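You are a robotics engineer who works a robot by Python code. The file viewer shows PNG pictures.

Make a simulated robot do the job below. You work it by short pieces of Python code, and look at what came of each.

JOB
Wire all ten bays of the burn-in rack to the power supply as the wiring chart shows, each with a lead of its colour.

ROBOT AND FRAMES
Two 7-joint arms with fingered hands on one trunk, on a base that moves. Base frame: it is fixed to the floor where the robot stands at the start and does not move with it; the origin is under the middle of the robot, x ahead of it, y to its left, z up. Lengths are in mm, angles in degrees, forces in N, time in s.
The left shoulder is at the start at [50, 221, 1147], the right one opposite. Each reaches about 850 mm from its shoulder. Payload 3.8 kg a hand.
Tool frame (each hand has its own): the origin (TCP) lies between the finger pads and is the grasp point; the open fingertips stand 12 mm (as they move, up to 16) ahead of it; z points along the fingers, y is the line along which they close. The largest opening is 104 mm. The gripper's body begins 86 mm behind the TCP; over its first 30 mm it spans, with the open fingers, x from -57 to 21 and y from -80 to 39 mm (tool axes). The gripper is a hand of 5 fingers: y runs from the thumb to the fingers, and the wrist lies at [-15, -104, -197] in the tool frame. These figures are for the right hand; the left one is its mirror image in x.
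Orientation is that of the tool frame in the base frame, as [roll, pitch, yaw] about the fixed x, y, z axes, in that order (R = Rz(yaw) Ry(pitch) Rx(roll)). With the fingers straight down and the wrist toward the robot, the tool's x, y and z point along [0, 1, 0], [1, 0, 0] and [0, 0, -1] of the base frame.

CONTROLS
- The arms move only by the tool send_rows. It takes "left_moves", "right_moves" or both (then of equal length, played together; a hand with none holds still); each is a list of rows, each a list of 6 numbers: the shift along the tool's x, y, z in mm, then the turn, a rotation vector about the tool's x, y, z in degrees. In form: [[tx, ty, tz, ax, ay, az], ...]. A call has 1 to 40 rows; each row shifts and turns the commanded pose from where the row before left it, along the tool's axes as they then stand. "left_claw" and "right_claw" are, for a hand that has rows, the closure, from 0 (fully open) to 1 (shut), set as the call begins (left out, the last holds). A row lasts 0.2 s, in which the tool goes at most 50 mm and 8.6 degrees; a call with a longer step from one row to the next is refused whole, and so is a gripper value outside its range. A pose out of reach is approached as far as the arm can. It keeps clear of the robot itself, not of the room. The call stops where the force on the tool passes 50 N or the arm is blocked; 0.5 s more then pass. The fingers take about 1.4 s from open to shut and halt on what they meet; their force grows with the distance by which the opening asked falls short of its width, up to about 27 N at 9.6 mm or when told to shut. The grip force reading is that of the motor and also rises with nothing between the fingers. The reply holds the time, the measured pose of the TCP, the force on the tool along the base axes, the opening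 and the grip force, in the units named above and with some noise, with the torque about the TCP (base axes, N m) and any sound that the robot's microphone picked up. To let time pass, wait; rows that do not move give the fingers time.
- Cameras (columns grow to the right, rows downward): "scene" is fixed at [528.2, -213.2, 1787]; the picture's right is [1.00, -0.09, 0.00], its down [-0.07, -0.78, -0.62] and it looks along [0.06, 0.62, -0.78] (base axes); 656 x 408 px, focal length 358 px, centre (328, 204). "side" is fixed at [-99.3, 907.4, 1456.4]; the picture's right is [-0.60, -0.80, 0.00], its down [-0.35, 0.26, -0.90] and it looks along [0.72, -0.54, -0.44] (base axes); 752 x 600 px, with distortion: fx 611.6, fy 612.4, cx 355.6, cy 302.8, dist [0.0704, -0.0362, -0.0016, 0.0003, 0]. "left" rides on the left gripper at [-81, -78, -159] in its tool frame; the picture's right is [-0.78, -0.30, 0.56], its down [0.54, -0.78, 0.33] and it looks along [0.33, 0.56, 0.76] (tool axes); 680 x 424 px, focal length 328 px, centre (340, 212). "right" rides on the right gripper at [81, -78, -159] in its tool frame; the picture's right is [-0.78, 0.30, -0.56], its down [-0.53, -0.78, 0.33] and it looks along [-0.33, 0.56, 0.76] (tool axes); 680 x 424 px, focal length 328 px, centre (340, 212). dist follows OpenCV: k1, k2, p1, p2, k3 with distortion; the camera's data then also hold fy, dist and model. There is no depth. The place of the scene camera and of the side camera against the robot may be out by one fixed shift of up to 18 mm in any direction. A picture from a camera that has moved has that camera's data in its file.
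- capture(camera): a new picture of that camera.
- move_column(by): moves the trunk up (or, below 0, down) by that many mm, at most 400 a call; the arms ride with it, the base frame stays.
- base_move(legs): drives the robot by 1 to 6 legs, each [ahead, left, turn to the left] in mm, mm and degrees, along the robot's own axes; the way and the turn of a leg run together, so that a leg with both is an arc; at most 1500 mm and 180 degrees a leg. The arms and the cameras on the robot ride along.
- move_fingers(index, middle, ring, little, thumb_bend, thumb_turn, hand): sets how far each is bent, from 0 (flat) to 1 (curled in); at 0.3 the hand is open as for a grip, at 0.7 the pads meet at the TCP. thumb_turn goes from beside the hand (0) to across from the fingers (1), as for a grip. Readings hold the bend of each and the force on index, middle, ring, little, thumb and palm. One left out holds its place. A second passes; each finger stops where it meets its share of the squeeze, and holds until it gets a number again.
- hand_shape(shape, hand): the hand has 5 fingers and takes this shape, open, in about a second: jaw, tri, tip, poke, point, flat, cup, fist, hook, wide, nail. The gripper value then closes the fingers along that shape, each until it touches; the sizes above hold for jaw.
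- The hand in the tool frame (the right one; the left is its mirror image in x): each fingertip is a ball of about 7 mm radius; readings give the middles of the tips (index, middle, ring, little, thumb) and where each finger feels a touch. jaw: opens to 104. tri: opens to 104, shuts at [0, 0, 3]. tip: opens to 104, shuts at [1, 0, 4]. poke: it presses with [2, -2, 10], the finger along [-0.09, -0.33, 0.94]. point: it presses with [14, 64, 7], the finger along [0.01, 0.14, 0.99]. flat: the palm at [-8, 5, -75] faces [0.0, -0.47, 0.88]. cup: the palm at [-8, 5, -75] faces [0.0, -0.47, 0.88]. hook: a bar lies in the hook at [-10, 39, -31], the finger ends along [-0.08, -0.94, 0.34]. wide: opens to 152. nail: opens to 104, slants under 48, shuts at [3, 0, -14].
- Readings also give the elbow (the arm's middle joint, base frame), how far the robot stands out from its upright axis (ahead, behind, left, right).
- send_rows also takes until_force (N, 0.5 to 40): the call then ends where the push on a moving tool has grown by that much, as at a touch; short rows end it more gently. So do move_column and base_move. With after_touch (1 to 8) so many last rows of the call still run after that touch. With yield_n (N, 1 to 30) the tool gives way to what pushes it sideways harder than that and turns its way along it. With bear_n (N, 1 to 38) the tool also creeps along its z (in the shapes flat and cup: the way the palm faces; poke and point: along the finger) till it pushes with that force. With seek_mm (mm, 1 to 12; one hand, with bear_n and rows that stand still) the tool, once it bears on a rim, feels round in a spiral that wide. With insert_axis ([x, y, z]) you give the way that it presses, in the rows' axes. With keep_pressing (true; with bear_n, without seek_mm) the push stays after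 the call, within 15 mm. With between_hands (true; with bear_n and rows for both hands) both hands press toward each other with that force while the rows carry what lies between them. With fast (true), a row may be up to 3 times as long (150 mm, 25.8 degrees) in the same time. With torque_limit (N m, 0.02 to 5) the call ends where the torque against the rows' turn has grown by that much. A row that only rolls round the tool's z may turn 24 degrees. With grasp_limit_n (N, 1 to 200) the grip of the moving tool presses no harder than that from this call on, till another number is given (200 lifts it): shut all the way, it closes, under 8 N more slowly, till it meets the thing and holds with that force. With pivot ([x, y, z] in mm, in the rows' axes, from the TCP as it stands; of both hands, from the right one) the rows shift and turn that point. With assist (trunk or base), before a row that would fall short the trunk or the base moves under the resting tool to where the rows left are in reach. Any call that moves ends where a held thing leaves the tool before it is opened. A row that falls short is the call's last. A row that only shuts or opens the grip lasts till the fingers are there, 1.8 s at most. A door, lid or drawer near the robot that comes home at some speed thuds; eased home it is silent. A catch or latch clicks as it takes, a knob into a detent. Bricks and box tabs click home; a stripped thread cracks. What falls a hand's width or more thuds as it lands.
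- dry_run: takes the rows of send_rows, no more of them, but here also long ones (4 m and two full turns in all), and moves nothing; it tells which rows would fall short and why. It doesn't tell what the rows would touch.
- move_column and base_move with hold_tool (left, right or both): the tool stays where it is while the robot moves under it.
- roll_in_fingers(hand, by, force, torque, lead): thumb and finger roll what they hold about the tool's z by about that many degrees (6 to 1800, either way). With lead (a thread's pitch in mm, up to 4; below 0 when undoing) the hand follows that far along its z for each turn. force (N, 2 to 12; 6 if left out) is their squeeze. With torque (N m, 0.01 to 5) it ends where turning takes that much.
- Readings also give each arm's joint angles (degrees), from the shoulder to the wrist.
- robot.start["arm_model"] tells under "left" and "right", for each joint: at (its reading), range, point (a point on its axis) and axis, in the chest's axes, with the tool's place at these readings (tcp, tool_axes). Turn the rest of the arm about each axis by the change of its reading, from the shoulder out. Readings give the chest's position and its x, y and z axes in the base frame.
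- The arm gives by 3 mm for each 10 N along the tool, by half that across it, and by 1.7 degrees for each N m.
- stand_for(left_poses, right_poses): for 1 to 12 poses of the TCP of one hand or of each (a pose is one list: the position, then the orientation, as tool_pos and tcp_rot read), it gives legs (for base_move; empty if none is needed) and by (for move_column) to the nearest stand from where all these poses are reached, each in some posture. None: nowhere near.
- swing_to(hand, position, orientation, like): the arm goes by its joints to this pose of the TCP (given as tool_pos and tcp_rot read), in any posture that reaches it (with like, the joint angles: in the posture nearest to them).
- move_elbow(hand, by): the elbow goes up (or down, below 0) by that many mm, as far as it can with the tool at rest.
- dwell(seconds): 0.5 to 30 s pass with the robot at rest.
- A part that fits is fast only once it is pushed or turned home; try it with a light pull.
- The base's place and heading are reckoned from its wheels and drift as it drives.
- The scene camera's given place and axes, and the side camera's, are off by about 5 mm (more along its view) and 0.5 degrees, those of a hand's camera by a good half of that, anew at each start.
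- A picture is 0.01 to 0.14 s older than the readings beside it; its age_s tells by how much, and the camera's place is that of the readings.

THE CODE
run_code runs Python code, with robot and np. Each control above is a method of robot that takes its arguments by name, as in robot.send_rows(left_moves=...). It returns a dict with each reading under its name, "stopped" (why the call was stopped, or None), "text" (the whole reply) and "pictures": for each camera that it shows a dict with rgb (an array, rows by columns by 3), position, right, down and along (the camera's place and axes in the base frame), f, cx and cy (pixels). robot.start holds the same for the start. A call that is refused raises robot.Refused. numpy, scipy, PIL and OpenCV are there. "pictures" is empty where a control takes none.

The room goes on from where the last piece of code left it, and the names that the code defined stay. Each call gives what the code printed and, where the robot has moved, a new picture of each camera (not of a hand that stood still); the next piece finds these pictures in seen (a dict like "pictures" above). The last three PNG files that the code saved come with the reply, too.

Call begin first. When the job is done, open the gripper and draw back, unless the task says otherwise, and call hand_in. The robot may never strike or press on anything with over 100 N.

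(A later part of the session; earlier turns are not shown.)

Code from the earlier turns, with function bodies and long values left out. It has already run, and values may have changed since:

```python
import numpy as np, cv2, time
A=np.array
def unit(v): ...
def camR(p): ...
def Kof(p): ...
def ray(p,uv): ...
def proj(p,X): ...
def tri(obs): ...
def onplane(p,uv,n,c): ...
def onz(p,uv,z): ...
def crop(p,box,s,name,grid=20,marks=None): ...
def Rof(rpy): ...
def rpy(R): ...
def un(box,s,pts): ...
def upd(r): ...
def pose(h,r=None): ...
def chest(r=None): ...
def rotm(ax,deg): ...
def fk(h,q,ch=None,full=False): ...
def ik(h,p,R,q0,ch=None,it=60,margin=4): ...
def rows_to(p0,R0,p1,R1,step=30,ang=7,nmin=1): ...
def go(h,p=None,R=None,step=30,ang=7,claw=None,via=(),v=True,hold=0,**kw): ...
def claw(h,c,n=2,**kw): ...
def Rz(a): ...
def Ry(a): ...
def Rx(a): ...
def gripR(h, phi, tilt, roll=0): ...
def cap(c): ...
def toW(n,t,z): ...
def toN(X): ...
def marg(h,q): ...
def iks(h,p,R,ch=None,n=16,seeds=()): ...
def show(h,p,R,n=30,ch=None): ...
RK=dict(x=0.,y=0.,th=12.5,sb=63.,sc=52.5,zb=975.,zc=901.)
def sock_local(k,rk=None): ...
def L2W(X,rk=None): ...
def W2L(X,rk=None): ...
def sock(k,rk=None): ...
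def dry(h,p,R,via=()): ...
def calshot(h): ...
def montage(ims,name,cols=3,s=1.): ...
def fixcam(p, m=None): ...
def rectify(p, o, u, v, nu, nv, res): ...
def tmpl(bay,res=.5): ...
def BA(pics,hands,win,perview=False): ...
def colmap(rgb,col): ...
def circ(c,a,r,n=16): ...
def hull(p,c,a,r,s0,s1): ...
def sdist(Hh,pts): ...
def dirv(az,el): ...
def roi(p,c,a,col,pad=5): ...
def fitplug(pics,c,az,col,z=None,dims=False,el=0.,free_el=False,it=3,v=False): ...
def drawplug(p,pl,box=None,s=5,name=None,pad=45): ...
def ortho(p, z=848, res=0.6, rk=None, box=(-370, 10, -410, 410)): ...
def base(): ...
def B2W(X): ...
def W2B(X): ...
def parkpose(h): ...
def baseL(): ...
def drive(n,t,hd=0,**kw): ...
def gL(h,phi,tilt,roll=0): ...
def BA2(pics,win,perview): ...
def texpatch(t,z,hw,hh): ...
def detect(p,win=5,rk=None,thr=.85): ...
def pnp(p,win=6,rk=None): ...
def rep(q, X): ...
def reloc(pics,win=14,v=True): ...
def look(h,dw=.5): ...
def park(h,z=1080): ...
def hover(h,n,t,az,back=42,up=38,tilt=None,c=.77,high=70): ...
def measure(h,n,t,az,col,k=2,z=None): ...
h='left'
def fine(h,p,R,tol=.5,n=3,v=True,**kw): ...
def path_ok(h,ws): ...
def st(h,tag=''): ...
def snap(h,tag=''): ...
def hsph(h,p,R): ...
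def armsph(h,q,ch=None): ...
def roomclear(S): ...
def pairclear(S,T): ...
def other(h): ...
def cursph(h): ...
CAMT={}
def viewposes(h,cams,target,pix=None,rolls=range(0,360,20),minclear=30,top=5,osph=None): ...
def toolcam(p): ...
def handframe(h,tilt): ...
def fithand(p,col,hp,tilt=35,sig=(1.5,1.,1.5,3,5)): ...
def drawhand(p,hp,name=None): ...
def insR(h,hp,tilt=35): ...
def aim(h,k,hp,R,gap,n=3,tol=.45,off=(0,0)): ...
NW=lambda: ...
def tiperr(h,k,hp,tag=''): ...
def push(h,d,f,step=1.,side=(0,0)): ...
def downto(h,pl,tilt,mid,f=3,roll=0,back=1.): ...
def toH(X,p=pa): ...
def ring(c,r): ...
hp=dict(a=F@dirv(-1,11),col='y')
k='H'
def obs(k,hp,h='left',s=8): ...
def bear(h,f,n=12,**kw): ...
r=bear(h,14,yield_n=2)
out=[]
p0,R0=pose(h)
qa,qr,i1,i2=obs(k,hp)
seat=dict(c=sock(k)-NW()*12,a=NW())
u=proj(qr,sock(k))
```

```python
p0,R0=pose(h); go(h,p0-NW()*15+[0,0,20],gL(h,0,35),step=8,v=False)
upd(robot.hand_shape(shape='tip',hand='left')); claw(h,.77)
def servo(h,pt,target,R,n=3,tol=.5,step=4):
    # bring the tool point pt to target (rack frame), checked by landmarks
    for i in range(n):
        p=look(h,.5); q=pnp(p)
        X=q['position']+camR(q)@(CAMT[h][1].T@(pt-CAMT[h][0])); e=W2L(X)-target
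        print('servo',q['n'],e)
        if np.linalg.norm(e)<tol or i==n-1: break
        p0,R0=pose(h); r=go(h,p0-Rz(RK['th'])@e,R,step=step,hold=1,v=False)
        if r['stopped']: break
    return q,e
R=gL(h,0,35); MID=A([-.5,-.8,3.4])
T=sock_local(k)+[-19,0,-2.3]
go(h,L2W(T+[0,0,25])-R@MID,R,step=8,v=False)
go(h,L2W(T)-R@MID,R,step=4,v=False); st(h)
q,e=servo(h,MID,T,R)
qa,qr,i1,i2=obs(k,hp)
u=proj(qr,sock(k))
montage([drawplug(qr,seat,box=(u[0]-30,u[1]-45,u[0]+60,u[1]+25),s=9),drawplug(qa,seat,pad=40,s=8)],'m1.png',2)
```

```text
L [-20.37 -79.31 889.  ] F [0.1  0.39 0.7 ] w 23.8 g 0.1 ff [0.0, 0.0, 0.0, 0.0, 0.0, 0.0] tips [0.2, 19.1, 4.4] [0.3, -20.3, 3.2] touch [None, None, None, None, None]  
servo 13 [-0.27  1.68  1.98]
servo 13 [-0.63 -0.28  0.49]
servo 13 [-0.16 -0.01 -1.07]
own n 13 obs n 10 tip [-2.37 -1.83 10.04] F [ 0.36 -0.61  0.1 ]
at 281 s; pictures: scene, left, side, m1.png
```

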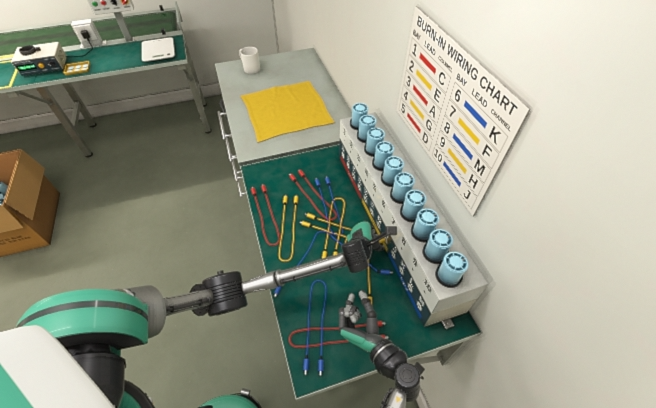

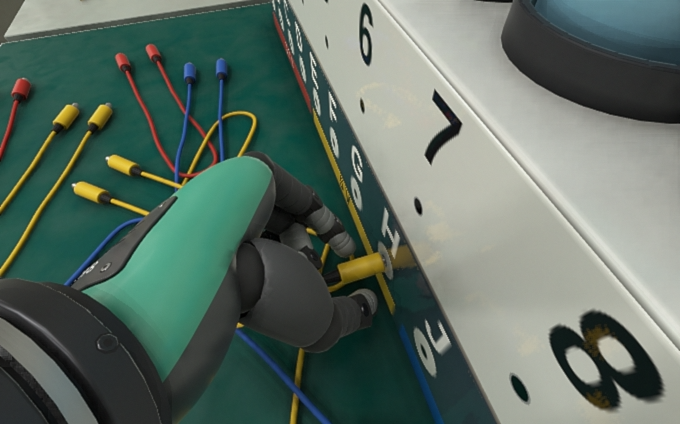

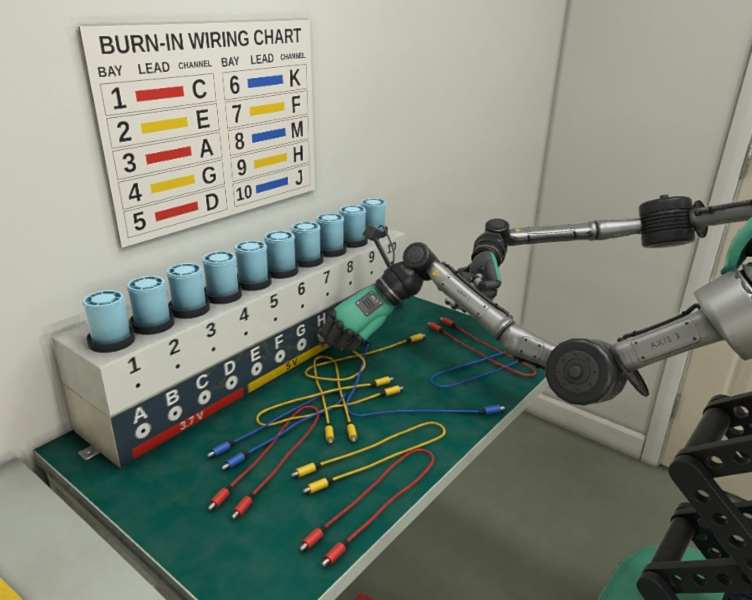

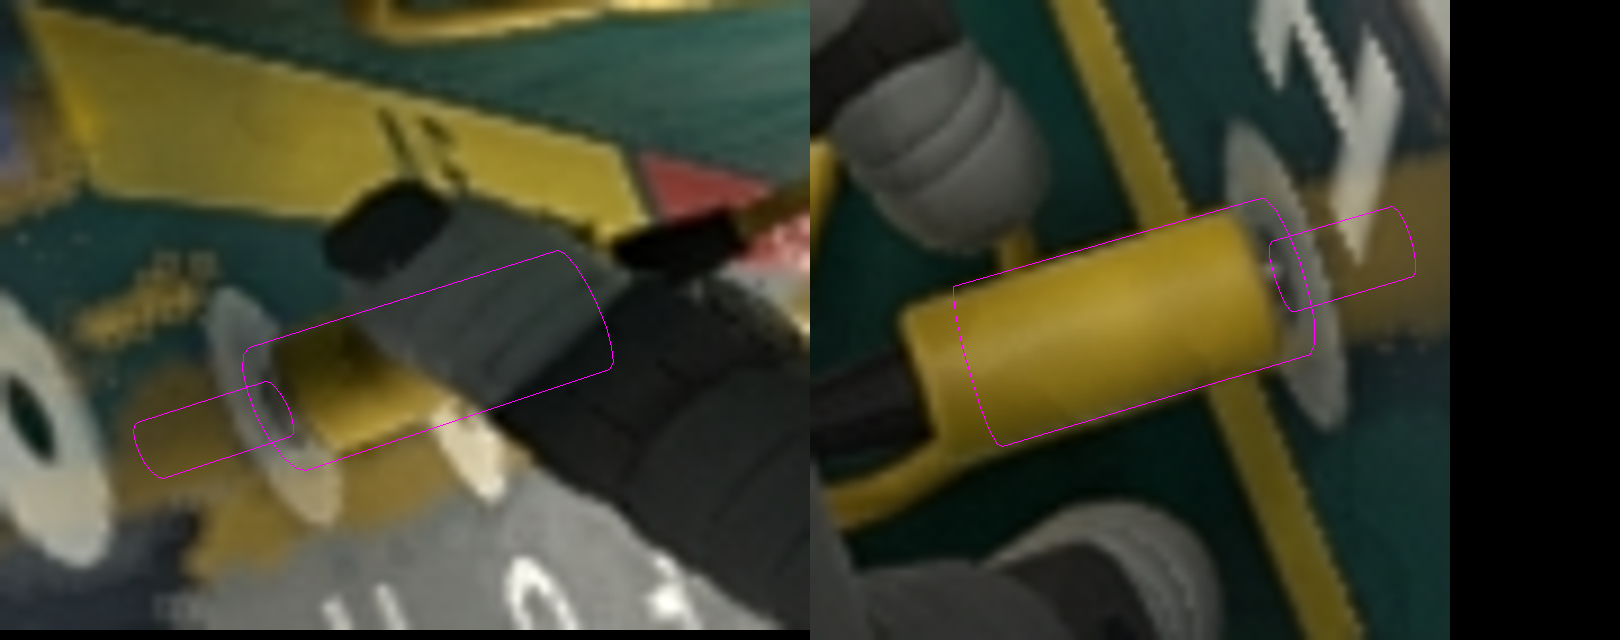

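```python
out=[]
def views():
    qa,qr,i1,i2=obs(k,hp); u=proj(qr,sock(k))
    out.extend([drawplug(qr,seat,box=(u[0]-20,u[1]-40,u[0]+60,u[1]+20),s=6),drawplug(qa,seat,box=(320,235,400,295),s=6)]); return qa,qr
claw(h,1,n=6,grasp_limit_n=18); st(h)
p0,R0=pose(h); go(h,p0+[0,0,1.2],R0,step=1,hold=2,v=False); st(h); views()
bear(h,8,yield_n=1.5); views()
bear(h,16,yield_n=1.5); views(); st(h)
montage(out,'m1.png',2)
```

```text
L [-18.89 -82.46 885.6 ] F [-1.55  0.39 -0.2 ] w 6.6 g 13.4 ff [10.7, 0.0, 0.0, 0.1, 10.7, 0.0] tips [-0.8, 9.9, 3.5] [0.2, -10.6, 3.0] touch [[-2.4, 5.5, 2.2], None, None, None, [-0.7, -4.7, 2.1]]  
 L [-19.89 -81.5  887.3 ] F [-1.21 -0.32 -1.9 ] w 6.4 g 18.6 ff [14.7, 0.0, 0.0, 0.0, 15.1, 0.0] tips [-0.7, 9.4, 4.0] [1.6, -8.8, 3.1] touch [[-2.5, 6.0, 1.4], None, None, None, [-0.7, -5.4, 0.4]]  
own n 12 obs n 10 tip [-1.9  -1.6  10.84] F [-1.12 -0.75 -1.2 ]
bear L [-18.46 -80.72 886.4 ] F [-6.38 -0.37  0.4 ] w 6.4 g 18.4 ff [15.8, 0.1, 0.1, 0.1, 15.8, 0.0] tips [-0.7, 9.4, 4.0] [2.5, -7.8, 1.6] touch [[-2.2, 6.2, 2.0], None, None, None, [0.6, -3.7, -0.3]]  
[]
own n 11 obs n 0 tip [ 0.23 -1.19 10.4 ] F [-6.33 -0.17  0.1 ]
bear L [-11.71 -80.55 882.3 ] F [-12.66  -0.76  -1.4 ] w 7.5 g 17.8 ff [13.4, 0.0, 0.0, 0.0, 14.2, 0.0] tips [-0.8, 8.3, 3.3] [6.4, -5.1, 0.5] touch [[-2.6, 5.6, 0.4], None, None, None, [3.2, -3.2, -5.4]]  
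[]
own n 9 obs n 8 tip [ 6.83 -1.07  6.95] F [-13.31  -0.9   -0.5 ]
 L [-11.42 -80.62 882.1 ] F [-13.31  -0.9   -0.5 ] w 7.6 g 17.5 ff [13.4, 0.1, 0.0, 0.0, 14.1, 0.1] tips [-0.8, 8.3, 3.3] [6.4, -5.1, 0.5] touch [[-2.1, 6.3, -0.8], None, None, None, [2.9, -3.3, -5.5]]
at 291 s; pictures: scene, left, side, m1.png
```

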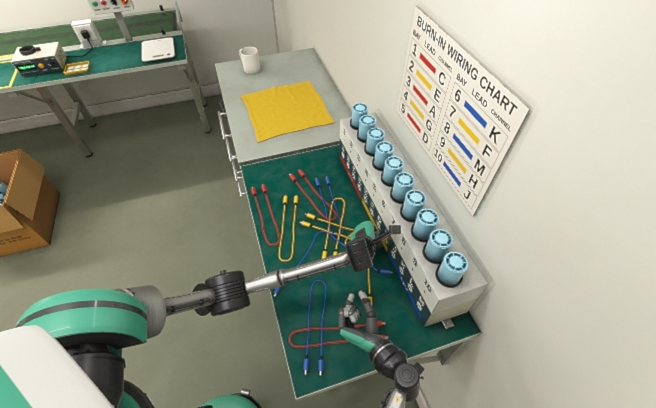

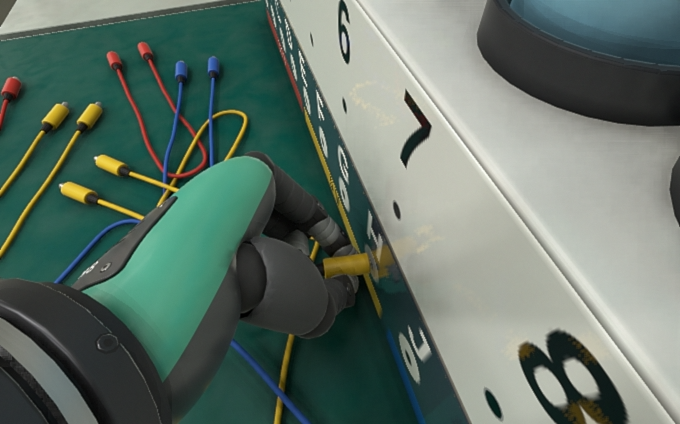

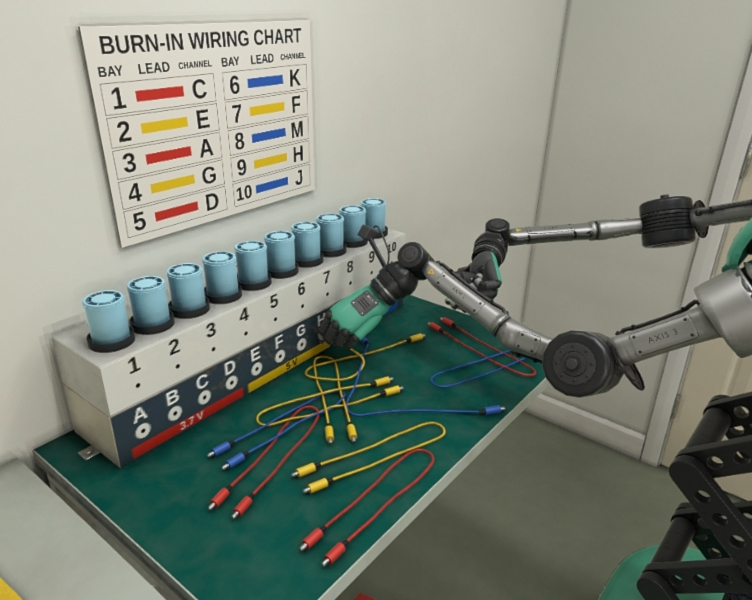

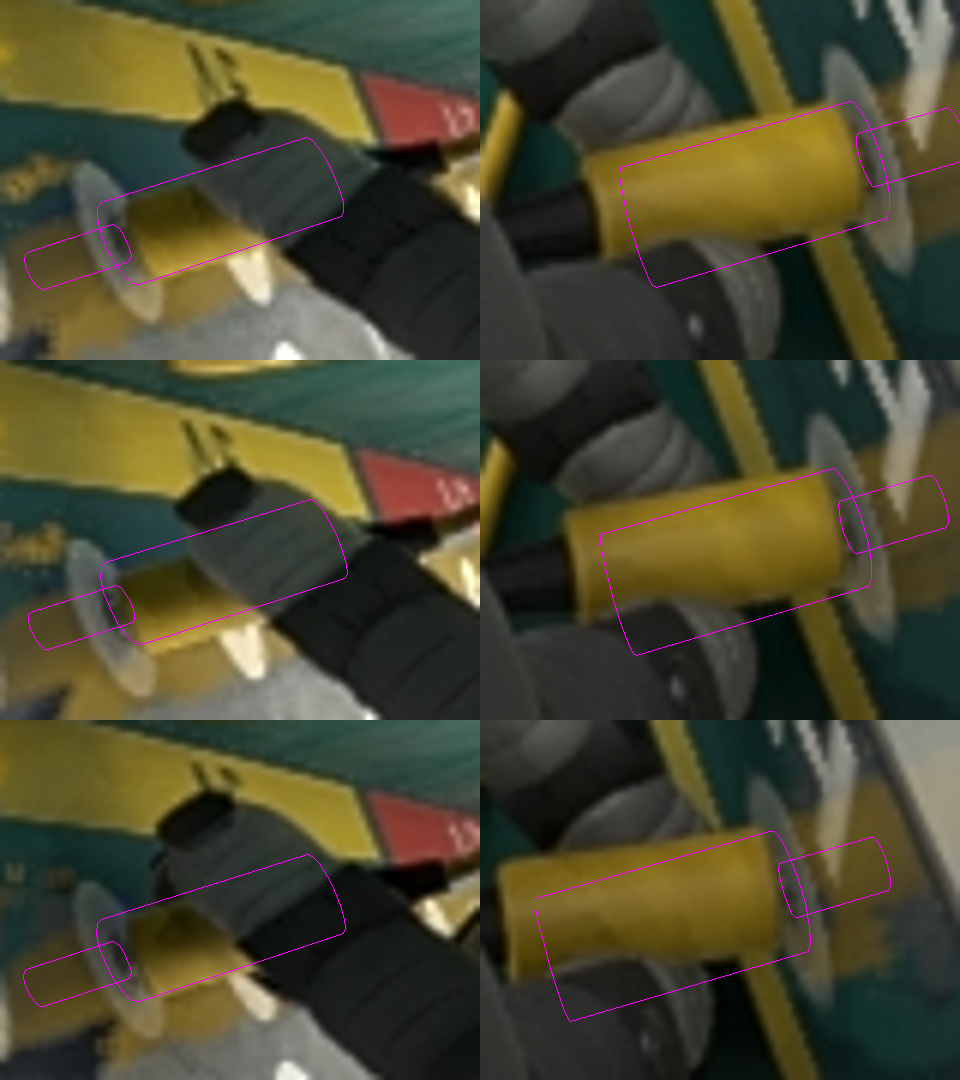

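```python
out=[]
def extra(r):
    l=[l for l in r['text'].split('\n') if not any(l.startswith(s) for s in ('left','right','time','trunk','robot x','stands','chest'))]
    if l: print('   >>',l)
p0,R0=pose(h); go(h,p0-NW()*4,R0,step=1,hold=1,v=False); st(h)
claw(h,.77,n=3)
T=sock_local(k)+[-16,0,-1]
q,e=servo(h,MID,T,R,n=4)
views()
claw(h,1,n=10,grasp_limit_n=12); st(h); views()
for i in range(4):
    p0,R0=pose(h); r=go(h,p0-NW()*1.2,R0,step=.6,hold=3,v=False); st(h,'pull'); extra(r)
    if (A(r[h+'_ft_force'])@NW())>3: break
views()
montage(out,'m1.png',2)
```

```text
L [-12.78 -82.34 882.3 ] F [-4.12  0.41 -0.5 ] w 7.6 g 18.1 ff [14.4, 0.0, 0.1, 0.0, 13.7, 0.1] tips [-0.8, 8.3, 3.3] [4.6, -5.0, 0.6] touch [[-2.6, 6.3, -0.2], None, None, None, [2.1, -2.6, -5.1]]  
servo 9 [ 4.3  -0.07 -6.15]
servo 12 [1.29 0.62 5.41]
servo 12 [0.33 0.21 0.04]
own n 12 obs n 9 tip [ 1.02 -1.76 12.91] F [-0.17 -0.27  0.8 ]
 L [-15.96 -80.62 888.3 ] F [0.8  1.14 1.1 ] w 3.8 g 11.4 ff [12.4, 0.1, 0.0, 0.1, 11.7, 0.0] tips [-1.2, 8.6, 4.7] [0.4, -11.7, 3.9] touch [[-2.2, 4.4, 3.0], None, None, None, [-0.8, -6.4, 2.3]]  
own n 12 obs n 9 tip [ 1.16 -1.73 12.32] F [1.33 2.45 0.2 ]
pull L [-16.18 -80.67 888.2 ] F [1.24 2.47 0.7 ] w 3.8 g 12.3 ff [12.0, 0.0, 0.0, 0.0, 11.4, 0.1] tips [-1.2, 8.6, 4.7] [0.4, -11.7, 3.9] touch [[-1.4, 3.8, 3.4], None, None, None, [-1.4, -7.6, 2.4]]  
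pull L [-17.24 -82.05 886.7 ] F [3.73 1.34 0.9 ] w 3.8 g 11.6 ff [11.6, 0.0, 0.0, 0.0, 10.9, 0.0] tips [-1.2, 8.6, 4.7] [-0.5, -12.2, 2.6] touch [[-2.5, 4.5, 3.1], None, None, None, [-1.2, -6.5, 1.7]]  
own n 12 obs n 9 tip [ 0.26 -1.94 11.78] F [3.54 2.21 0.9 ]
at 305 s; pictures: scene, left, side, m1.png
```

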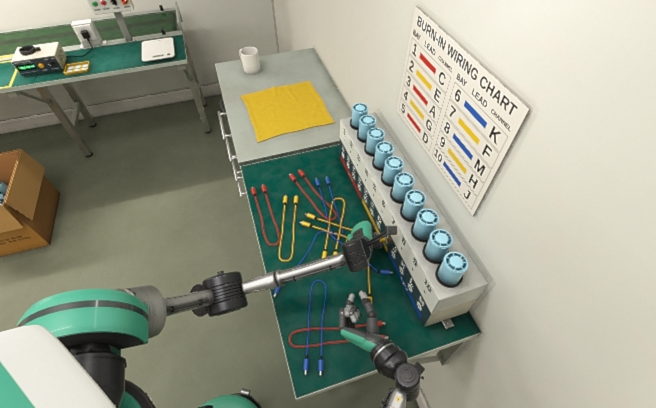

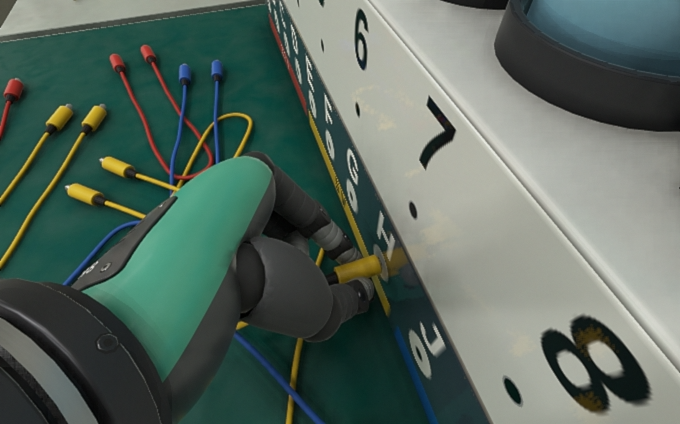

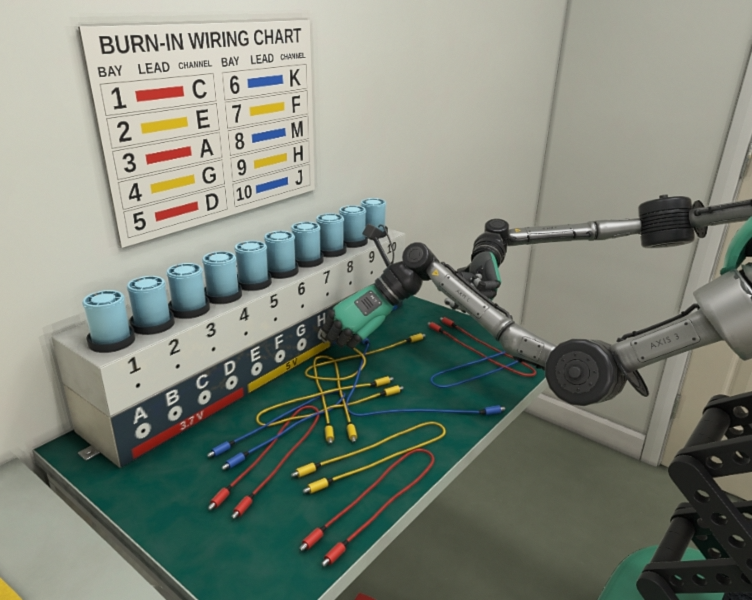

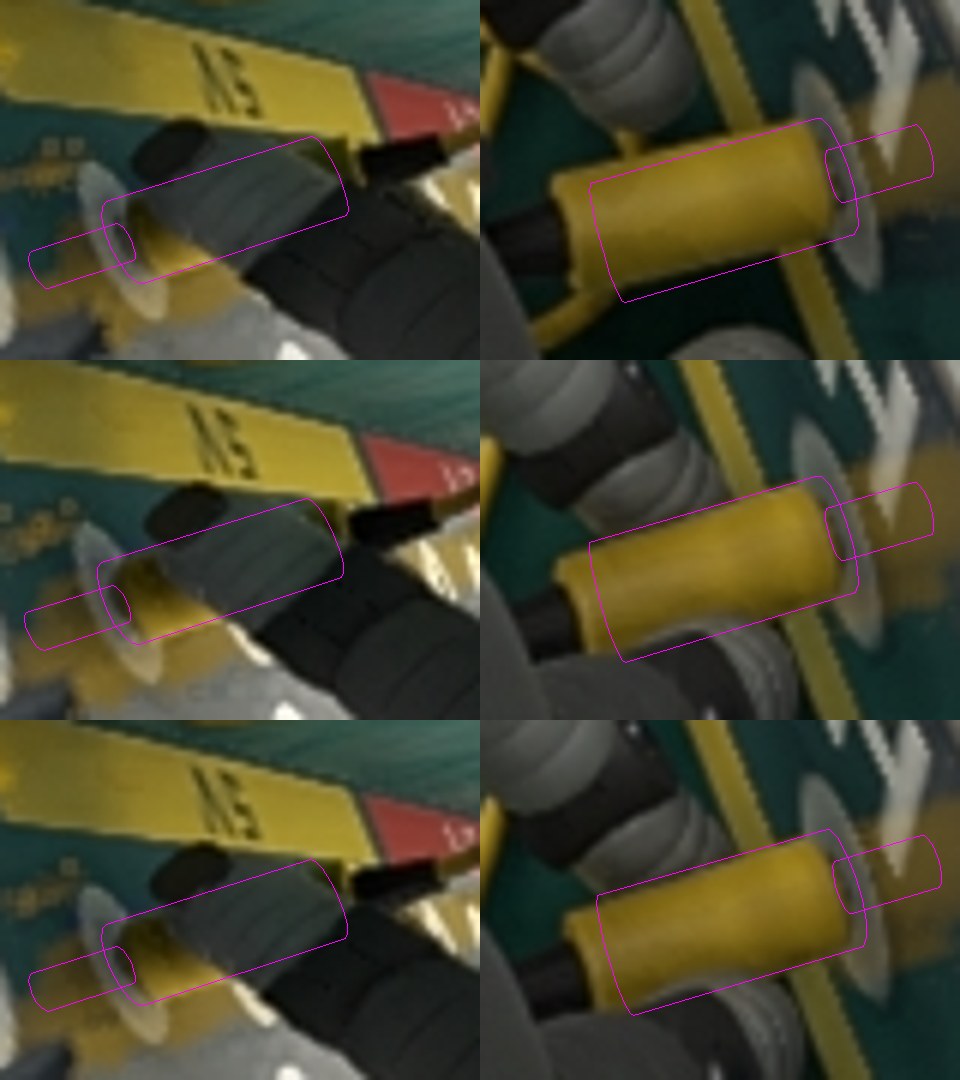

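```python
out=[]
claw(h,1,n=4,grasp_limit_n=16)
ax=[float(v) for v in pose(h)[1].T@-NW()]
n_0=W2L(pose(h)[0])[0]
for f in (2,3.5,5,7,9):
    r=upd(robot.send_rows(**{h+'_moves':[[0]*6]*8},bear_n=f,insert_axis=ax,yield_n=1)); st(h,'pull %s'%f); extra(r); views()
    if A(r[h+'_ft_force'])@NW()<f-2.2 and W2L(pose(h)[0])[0]<n_0-4: break
montage(out,'m1.png',4,.85)
```

```text
pull 2 L [-17.2  -81.86 886.3 ] F [ 2.55  1.12 -0.8 ] w 3.5 g 16.1 ff [14.7, 0.0, 0.0, 0.0, 13.4, 0.0] tips [-1.1, 7.3, 3.8] [-1.2, -12.0, 2.6] touch [[-1.9, 4.2, 2.7], None, None, None, [-3.0, -6.4, 0.7]]  
own n 12 obs n 10 tip [ 0.27 -1.85 11.36] F [ 2.55  2.77 -0.2 ]
pull 3.5 L [-17.37 -81.71 886.2 ] F [ 3.69  1.14 -0.2 ] w 3.3 g 16.1 ff [14.1, 0.0, 0.1, 0.1, 13.5, 0.0] tips [-1.1, 7.3, 3.8] [-1.2, -12.0, 2.6] touch [[-2.3, 4.8, 1.9], None, None, None, [-2.0, -6.8, 1.2]]  
own n 13 obs n 10 tip [ 0.15 -1.52 11.23] F [3.32 0.1  0.1 ]
pull 5 L [-17.85 -82.   885.7 ] F [5.   2.26 0.8 ] w 3.3 g 16.1 ff [14.3, 0.0, 0.1, 0.1, 13.1, 0.0] tips [-1.1, 7.3, 3.8] [-1.2, -12.0, 2.6] touch [[-2.0, 3.9, 2.1], None, None, None, [-1.9, -7.4, 1.1]]  
own n 0 obs n 9 tip [ 2.37 -2.85  9.88] F [4.87 0.95 0.2 ]
pull 7 L [-17.95 -81.98 885.  ] F [ 6.16  0.73 -0.3 ] w 3.2 g 16.4 ff [13.8, 0.1, 0.0, 0.0, 13.0, 0.0] tips [-1.1, 7.3, 3.8] [-1.2, -12.0, 2.6] touch [[-3.4, 3.7, 2.8], None, None, None, [-2.2, -7.0, 0.6]]  
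own n 13 obs n 10 tip [-0.85 -1.98 10.8 ] F [ 6.79  0.37 -0.3 ]
pull 9 L [-19.65 -81.35 886.4 ] F [ 7.49  0.29 -0.3 ] w 3.1 g 16.2 ff [13.9, 0.1, 0.0, 0.0, 12.7, 0.0] tips [-1.1, 7.3, 3.8] [-1.6, -11.2, 3.4] touch [[-3.4, 4.4, 2.1], None, None, None, [-3.0, -7.4, 0.6]]  
own n 13 obs n 11 tip [-2.05 -1.96 10.59] F [9.02 0.22 0.4 ]
at 318 s; pictures: scene, side, m1.png
```

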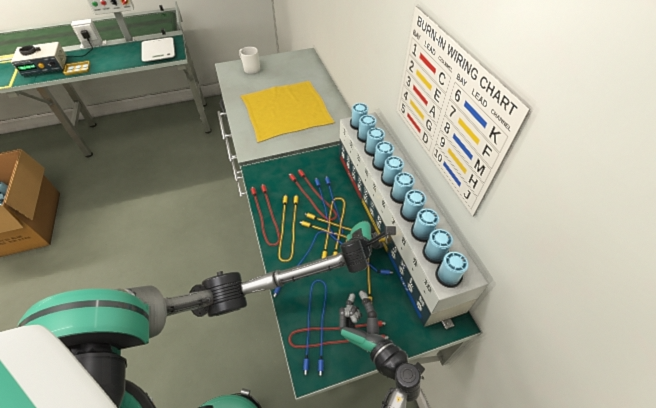

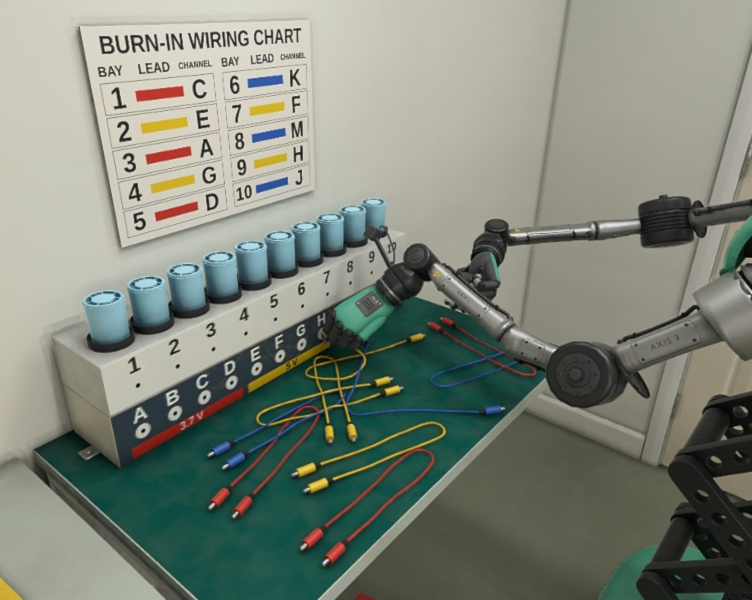

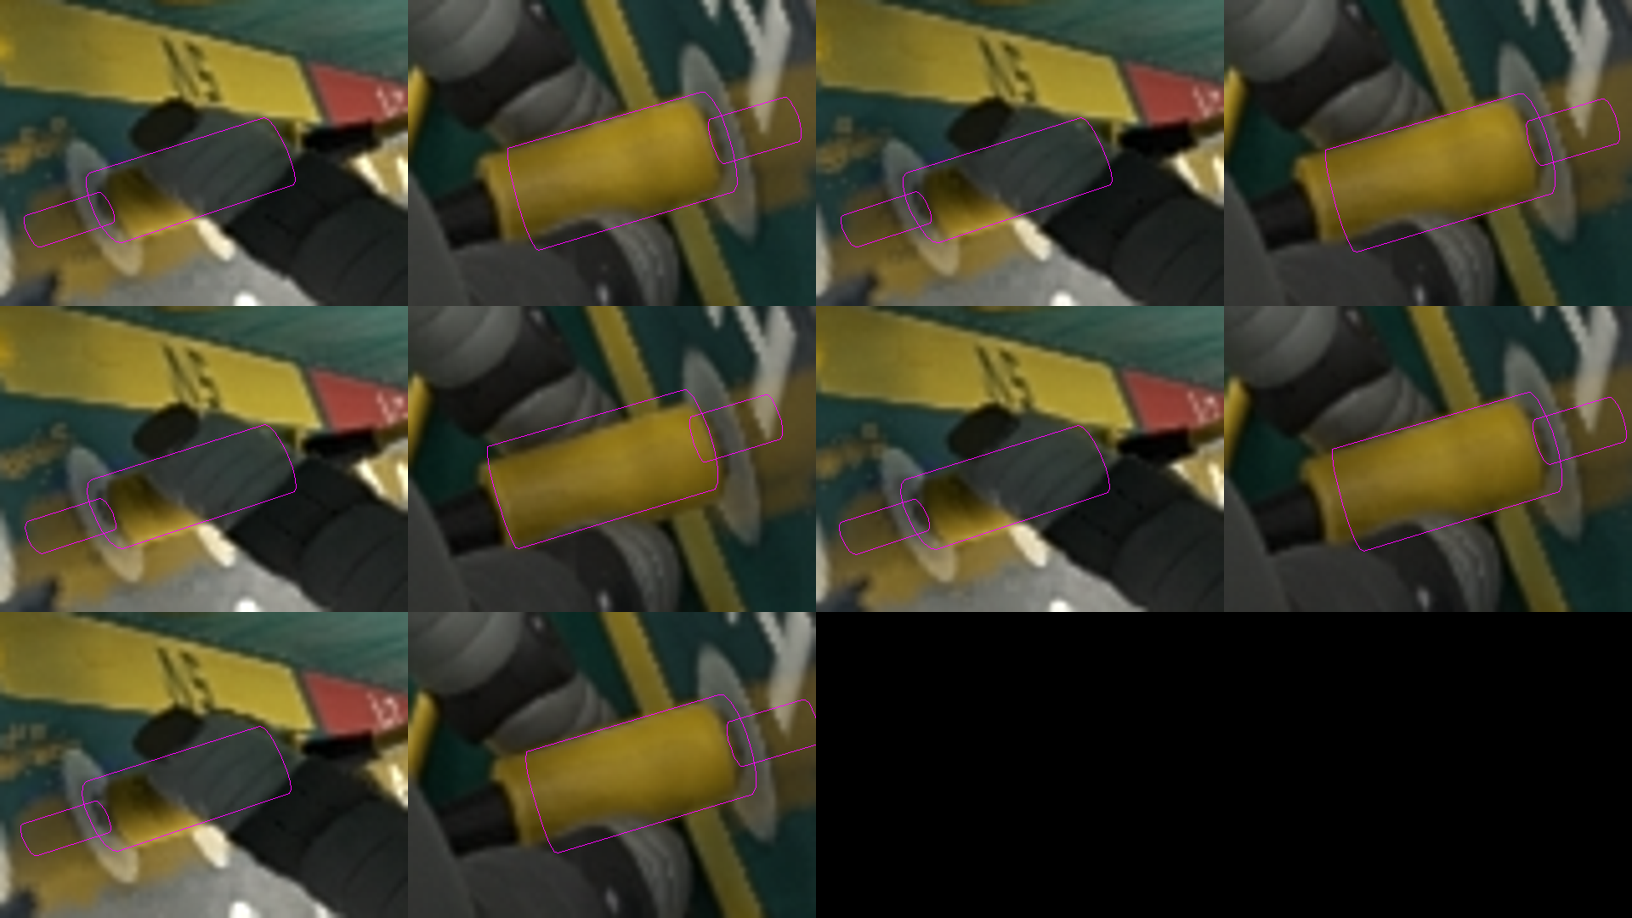

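```python
out=[]
p0,R0=pose(h); go(h,p0+NW()*2.5,R0,step=1,hold=1,v=False); st(h)
claw(h,1,n=6,grasp_limit_n=200); st(h)
for f in (10,15,19):
    r=bear(h,f,n=8); views()
montage(out,'m1.png',2)
```

```text
L [-18.7  -80.45 885.6 ] F [2.35 0.34 0.  ] w 3.1 g 16.0 ff [14.6, 0.0, 0.0, 0.1, 13.2, 0.1] tips [-1.1, 7.3, 3.8] [-1.6, -11.2, 3.4] touch [[-3.2, 4.4, 1.2], None, None, None, [-2.9, -6.9, 0.7]]  
 L [-18.77 -79.92 885.6 ] F [ 1.72  0.29 -0.1 ] w 3.0 g 12.2 ff [12.0, 0.0, 0.0, 0.0, 10.8, 0.0] tips [-1.1, 7.3, 3.8] [-2.0, -11.8, 3.0] touch [[-2.6, 3.8, 2.0], None, None, None, [-3.0, -7.7, 0.1]]  
bear L [-15.94 -78.87 883.5 ] F [-8.51  0.99 -0.4 ] w 0.9 g 27.4 ff [24.2, 0.0, 0.1, 0.1, 22.9, 0.0] tips [0.0, 5.5, 3.8] [0.4, -9.9, 2.6] touch [[-2.9, 3.0, 0.2], None, None, None, [-0.7, -7.4, -2.2]]  
[]
own n 12 obs n 10 tip [0.98 0.16 9.36] F [-8.49  1.5   0.3 ]
bear L [-16.4  -78.66 884.3 ] F [-14.41  -0.32  -0.4 ] w 1.3 g 26.9 ff [24.4, 0.1, 0.0, 0.0, 25.0, 0.1] tips [-2.6, 3.8, 3.7] [0.4, -9.9, 2.6] touch [[-3.1, 2.9, -0.1], None, None, None, [-1.9, -7.5, -2.3]]  
[]
own n 11 obs n 9 tip [2.01 0.25 8.41] F [-14.75  -0.03  -1.1 ]
bear L [-12.95 -80.13 883.1 ] F [-15.52   1.4   -1.5 ] w 1.5 g 27.4 ff [25.6, 0.1, 0.0, 0.1, 23.3, 0.1] tips [-1.3, 4.0, 4.3] [1.4, -7.8, 1.0] touch [[-3.5, 2.7, -1.8], None, None, None, [-0.1, -6.4, -4.5]]  
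[]
own n 9 obs n 10 tip [5.94 0.5  7.4 ] F [-15.3    1.45  -2.3 ]
at 328 s; pictures: scene, left, side, m1.png
```

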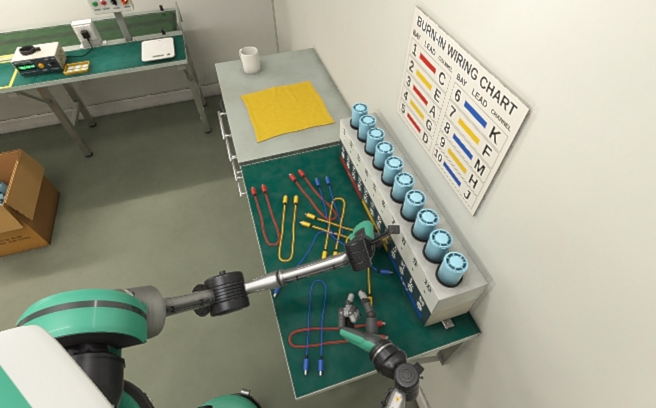

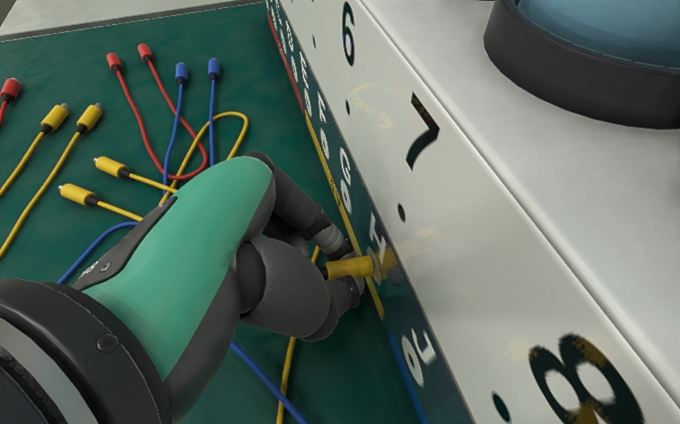

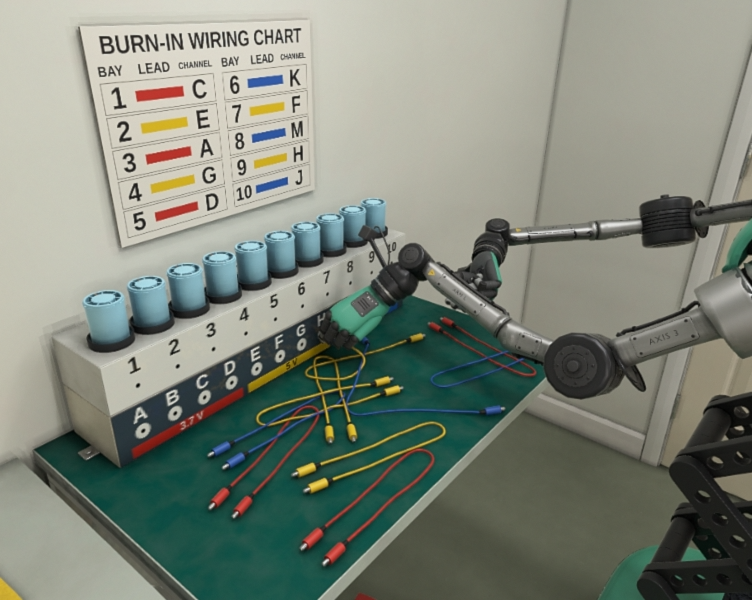

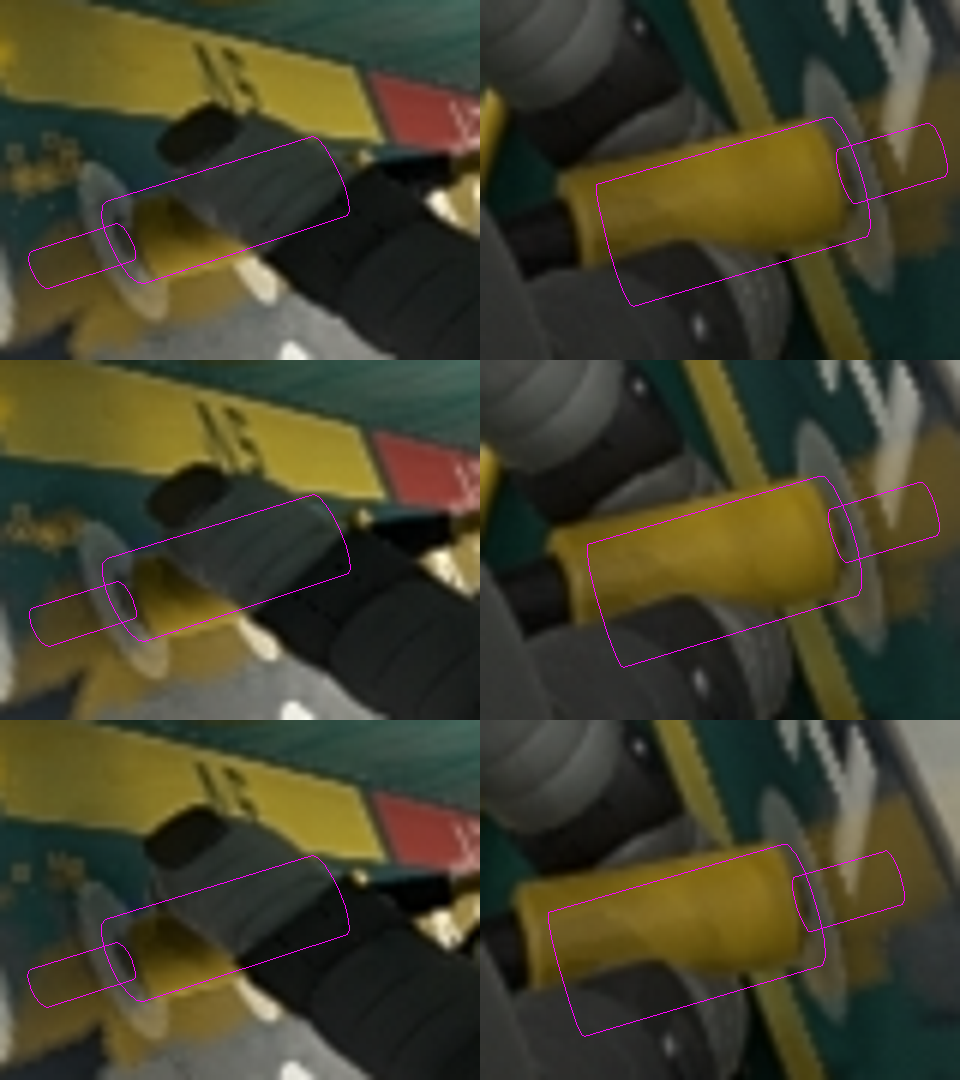

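```python
out=[]
p0,R0=pose(h); go(h,p0-NW()*4,R0,step=1,hold=1,v=False); st(h)
claw(h,.77,n=3)
R=gL(h,0,52); T=sock_local(k)+[-37,0,-1]
go(h,L2W(T+[0,0,4])-R@MID,R,step=5,ang=3,v=False); st(h)
q,e=servo(h,MID,T,R,n=4)
claw(h,1,n=10,grasp_limit_n=8); st(h); views()
bear(h,6,n=8); views()
montage(out,'m1.png',2)
```

```text
L [-13.07 -80.21 882.6 ] F [-7.74  1.62 -1.8 ] w 1.7 g 26.5 ff [25.2, 0.0, 0.1, 0.1, 22.1, 0.0] tips [-1.3, 4.0, 4.3] [2.5, -7.6, 0.8] touch [[-2.1, 3.2, -1.5], None, None, None, [-0.1, -5.4, -5.1]]  
 L [-37.62 -83.15 899.3 ] F [0.24 0.15 0.1 ] w 23.4 g 0.1 ff [0.0, 0.0, 0.0, 0.0, 0.0, 0.0] tips [-0.1, 18.8, 4.8] [0.0, -20.1, 3.1] touch [None, None, None, None, None]  
servo 20 [ 1.47 -2.1  11.5 ]
servo 18 [ 0.15  0.39 -1.08]
servo 18 [0.7  0.45 0.62]
servo 19 [-0.9  -0.38 -0.28]
 L [-38.27 -80.83 885.7 ] F [-0.36  0.61  0.3 ] w 0.0 g 5.6 ff [5.6, 0.0, 0.1, 0.0, 4.4, 0.1] tips [-0.9, 5.1, 4.1] [0.2, -7.7, 2.5] touch [[-3.6, 0.5, 2.9], None, None, None, [-2.8, -2.7, 2.6]]  
own n 19 obs n 13 tip [-25.74  -2.44  16.64] F [-0.53  0.75  0.  ]
bear L [-38.76 -81.12 887.2 ] F [-6.33  1.48 -0.2 ] w 0.0 g 8.1 ff [9.7, 0.1, 0.0, 0.0, 6.7, 0.0] tips [-1.8, 2.8, 4.0] [2.6, -8.3, 3.0] touch [[-4.1, 0.2, 2.3], None, None, None, [-2.4, -6.0, -0.1]]  
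[]
own n 19 obs n 13 tip [-24.52  -1.2   17.37] F [-5.12  1.38 -0.5 ]
at 344 s; pictures: scene, left, side, m1.png
```

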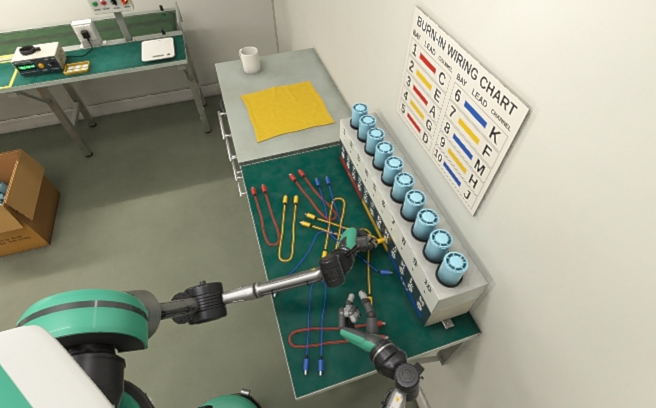

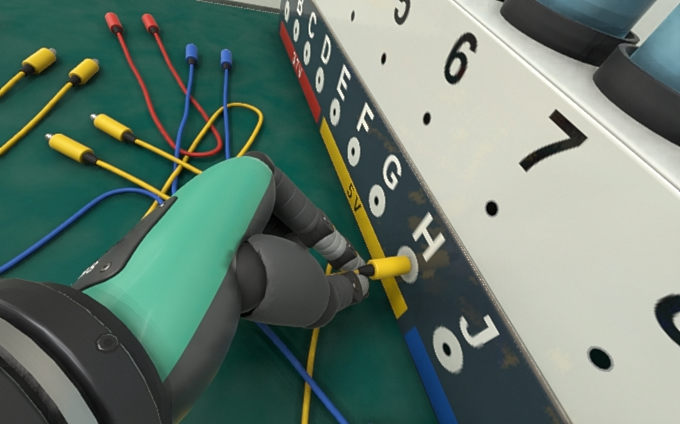

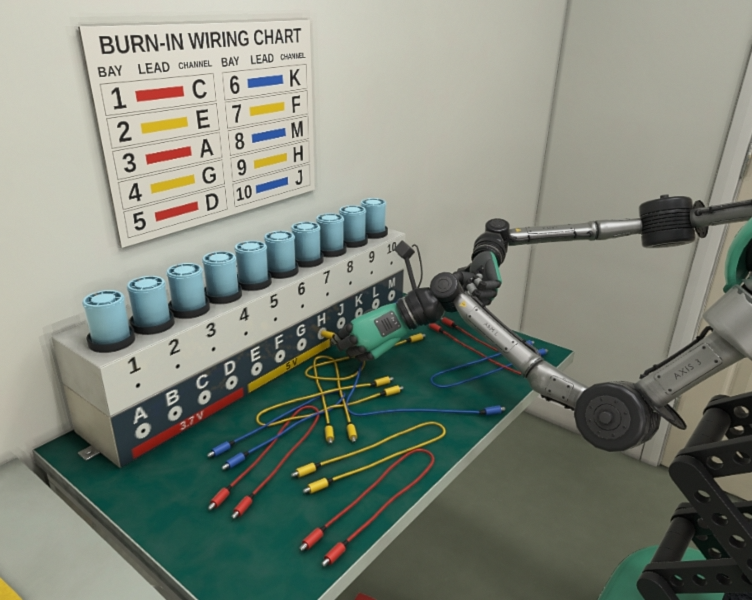

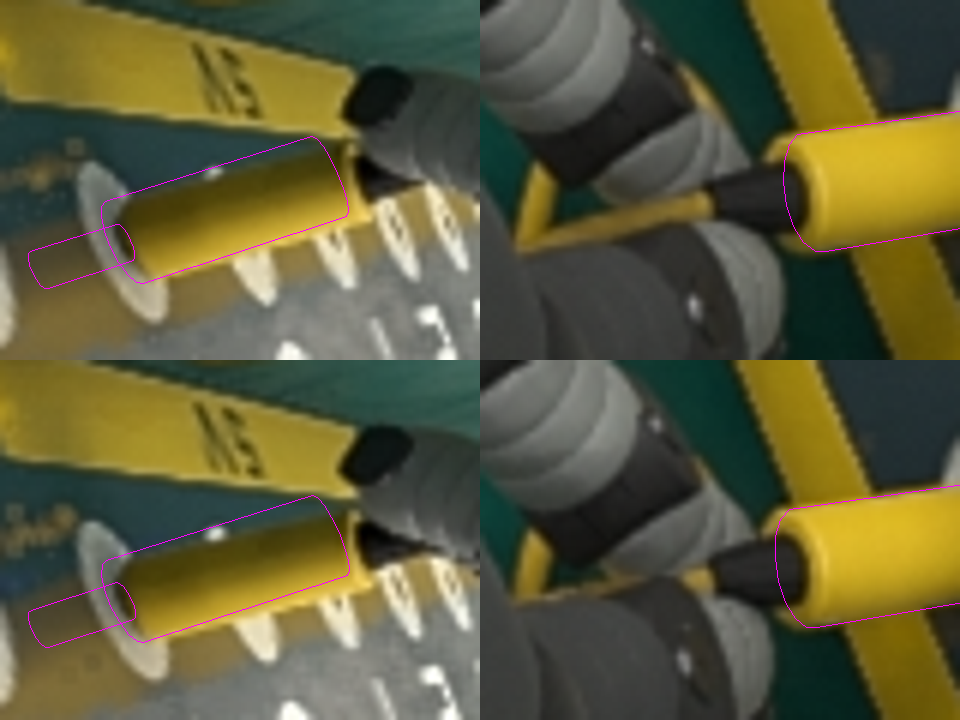

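```python
out=[]
def views():
    qa,qr,i1,i2=obs(k,hp); u=proj(qr,sock(k)); v=proj(qa,sock(k))
    out.extend([drawplug(qr,seat,box=(u[0]-20,u[1]-40,u[0]+60,u[1]+20),s=6),drawplug(qa,seat,box=(v[0]-70,v[1]-25,v[0]+10,v[1]+35),s=6)]); return qa,qr
claw(h,1,n=3,grasp_limit_n=12)
for f in (14,21,27):
    r=bear(h,f,n=7); views()
    if W2L(pose(h)[0])[0]>-27: break
montage(out,'m1.png',2)
```

```text
bear L [-35.05 -81.12 885.7 ] F [-12.15   1.28   0.2 ] w 0.0 g 11.7 ff [12.1, 0.0, 0.0, 0.1, 8.3, 0.0] tips [-1.9, 2.6, 2.1] [3.6, -3.5, 1.3] touch [[-3.8, -1.7, 2.4], None, None, None, [-0.9, -3.8, -1.3]]  
[]
own n 19 obs n 13 tip [-21.31  -0.88  16.06] F [-11.89   1.93  -0.4 ]
bear L [-31.17 -78.78 887.1 ] F [-19.09   2.39  -0.3 ] w 0.0 g 11.8 ff [20.3, 0.0, 0.0, 0.1, 0.0, 0.0] tips [-2.0, 1.0, 2.9] [4.9, -2.1, 0.5] touch [[-3.3, -0.7, 3.5], None, None, None, None]  
['heard: snap']
own n 19 obs n 13 tip [-18.67   0.31  16.4 ] F [-18.34   2.93   0.1 ]
bear L [-31.8  -79.66 884.8 ] F [-27.99   3.48  -0.2 ] w 0.0 g 11.7 ff [25.7, 0.1, 0.1, 0.1, 7.1, 0.1] tips [-2.8, 1.2, 3.9] [5.2, -1.1, 1.5] touch [[-4.8, 0.7, 4.1], None, None, None, [-1.0, -2.4, -1.7]]  
[]
own n 19 obs n 12 tip [-17.85   1.42  15.99] F [-27.17   3.48  -0.2 ]
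at 352 s; pictures: scene, left, side, m1.png
```

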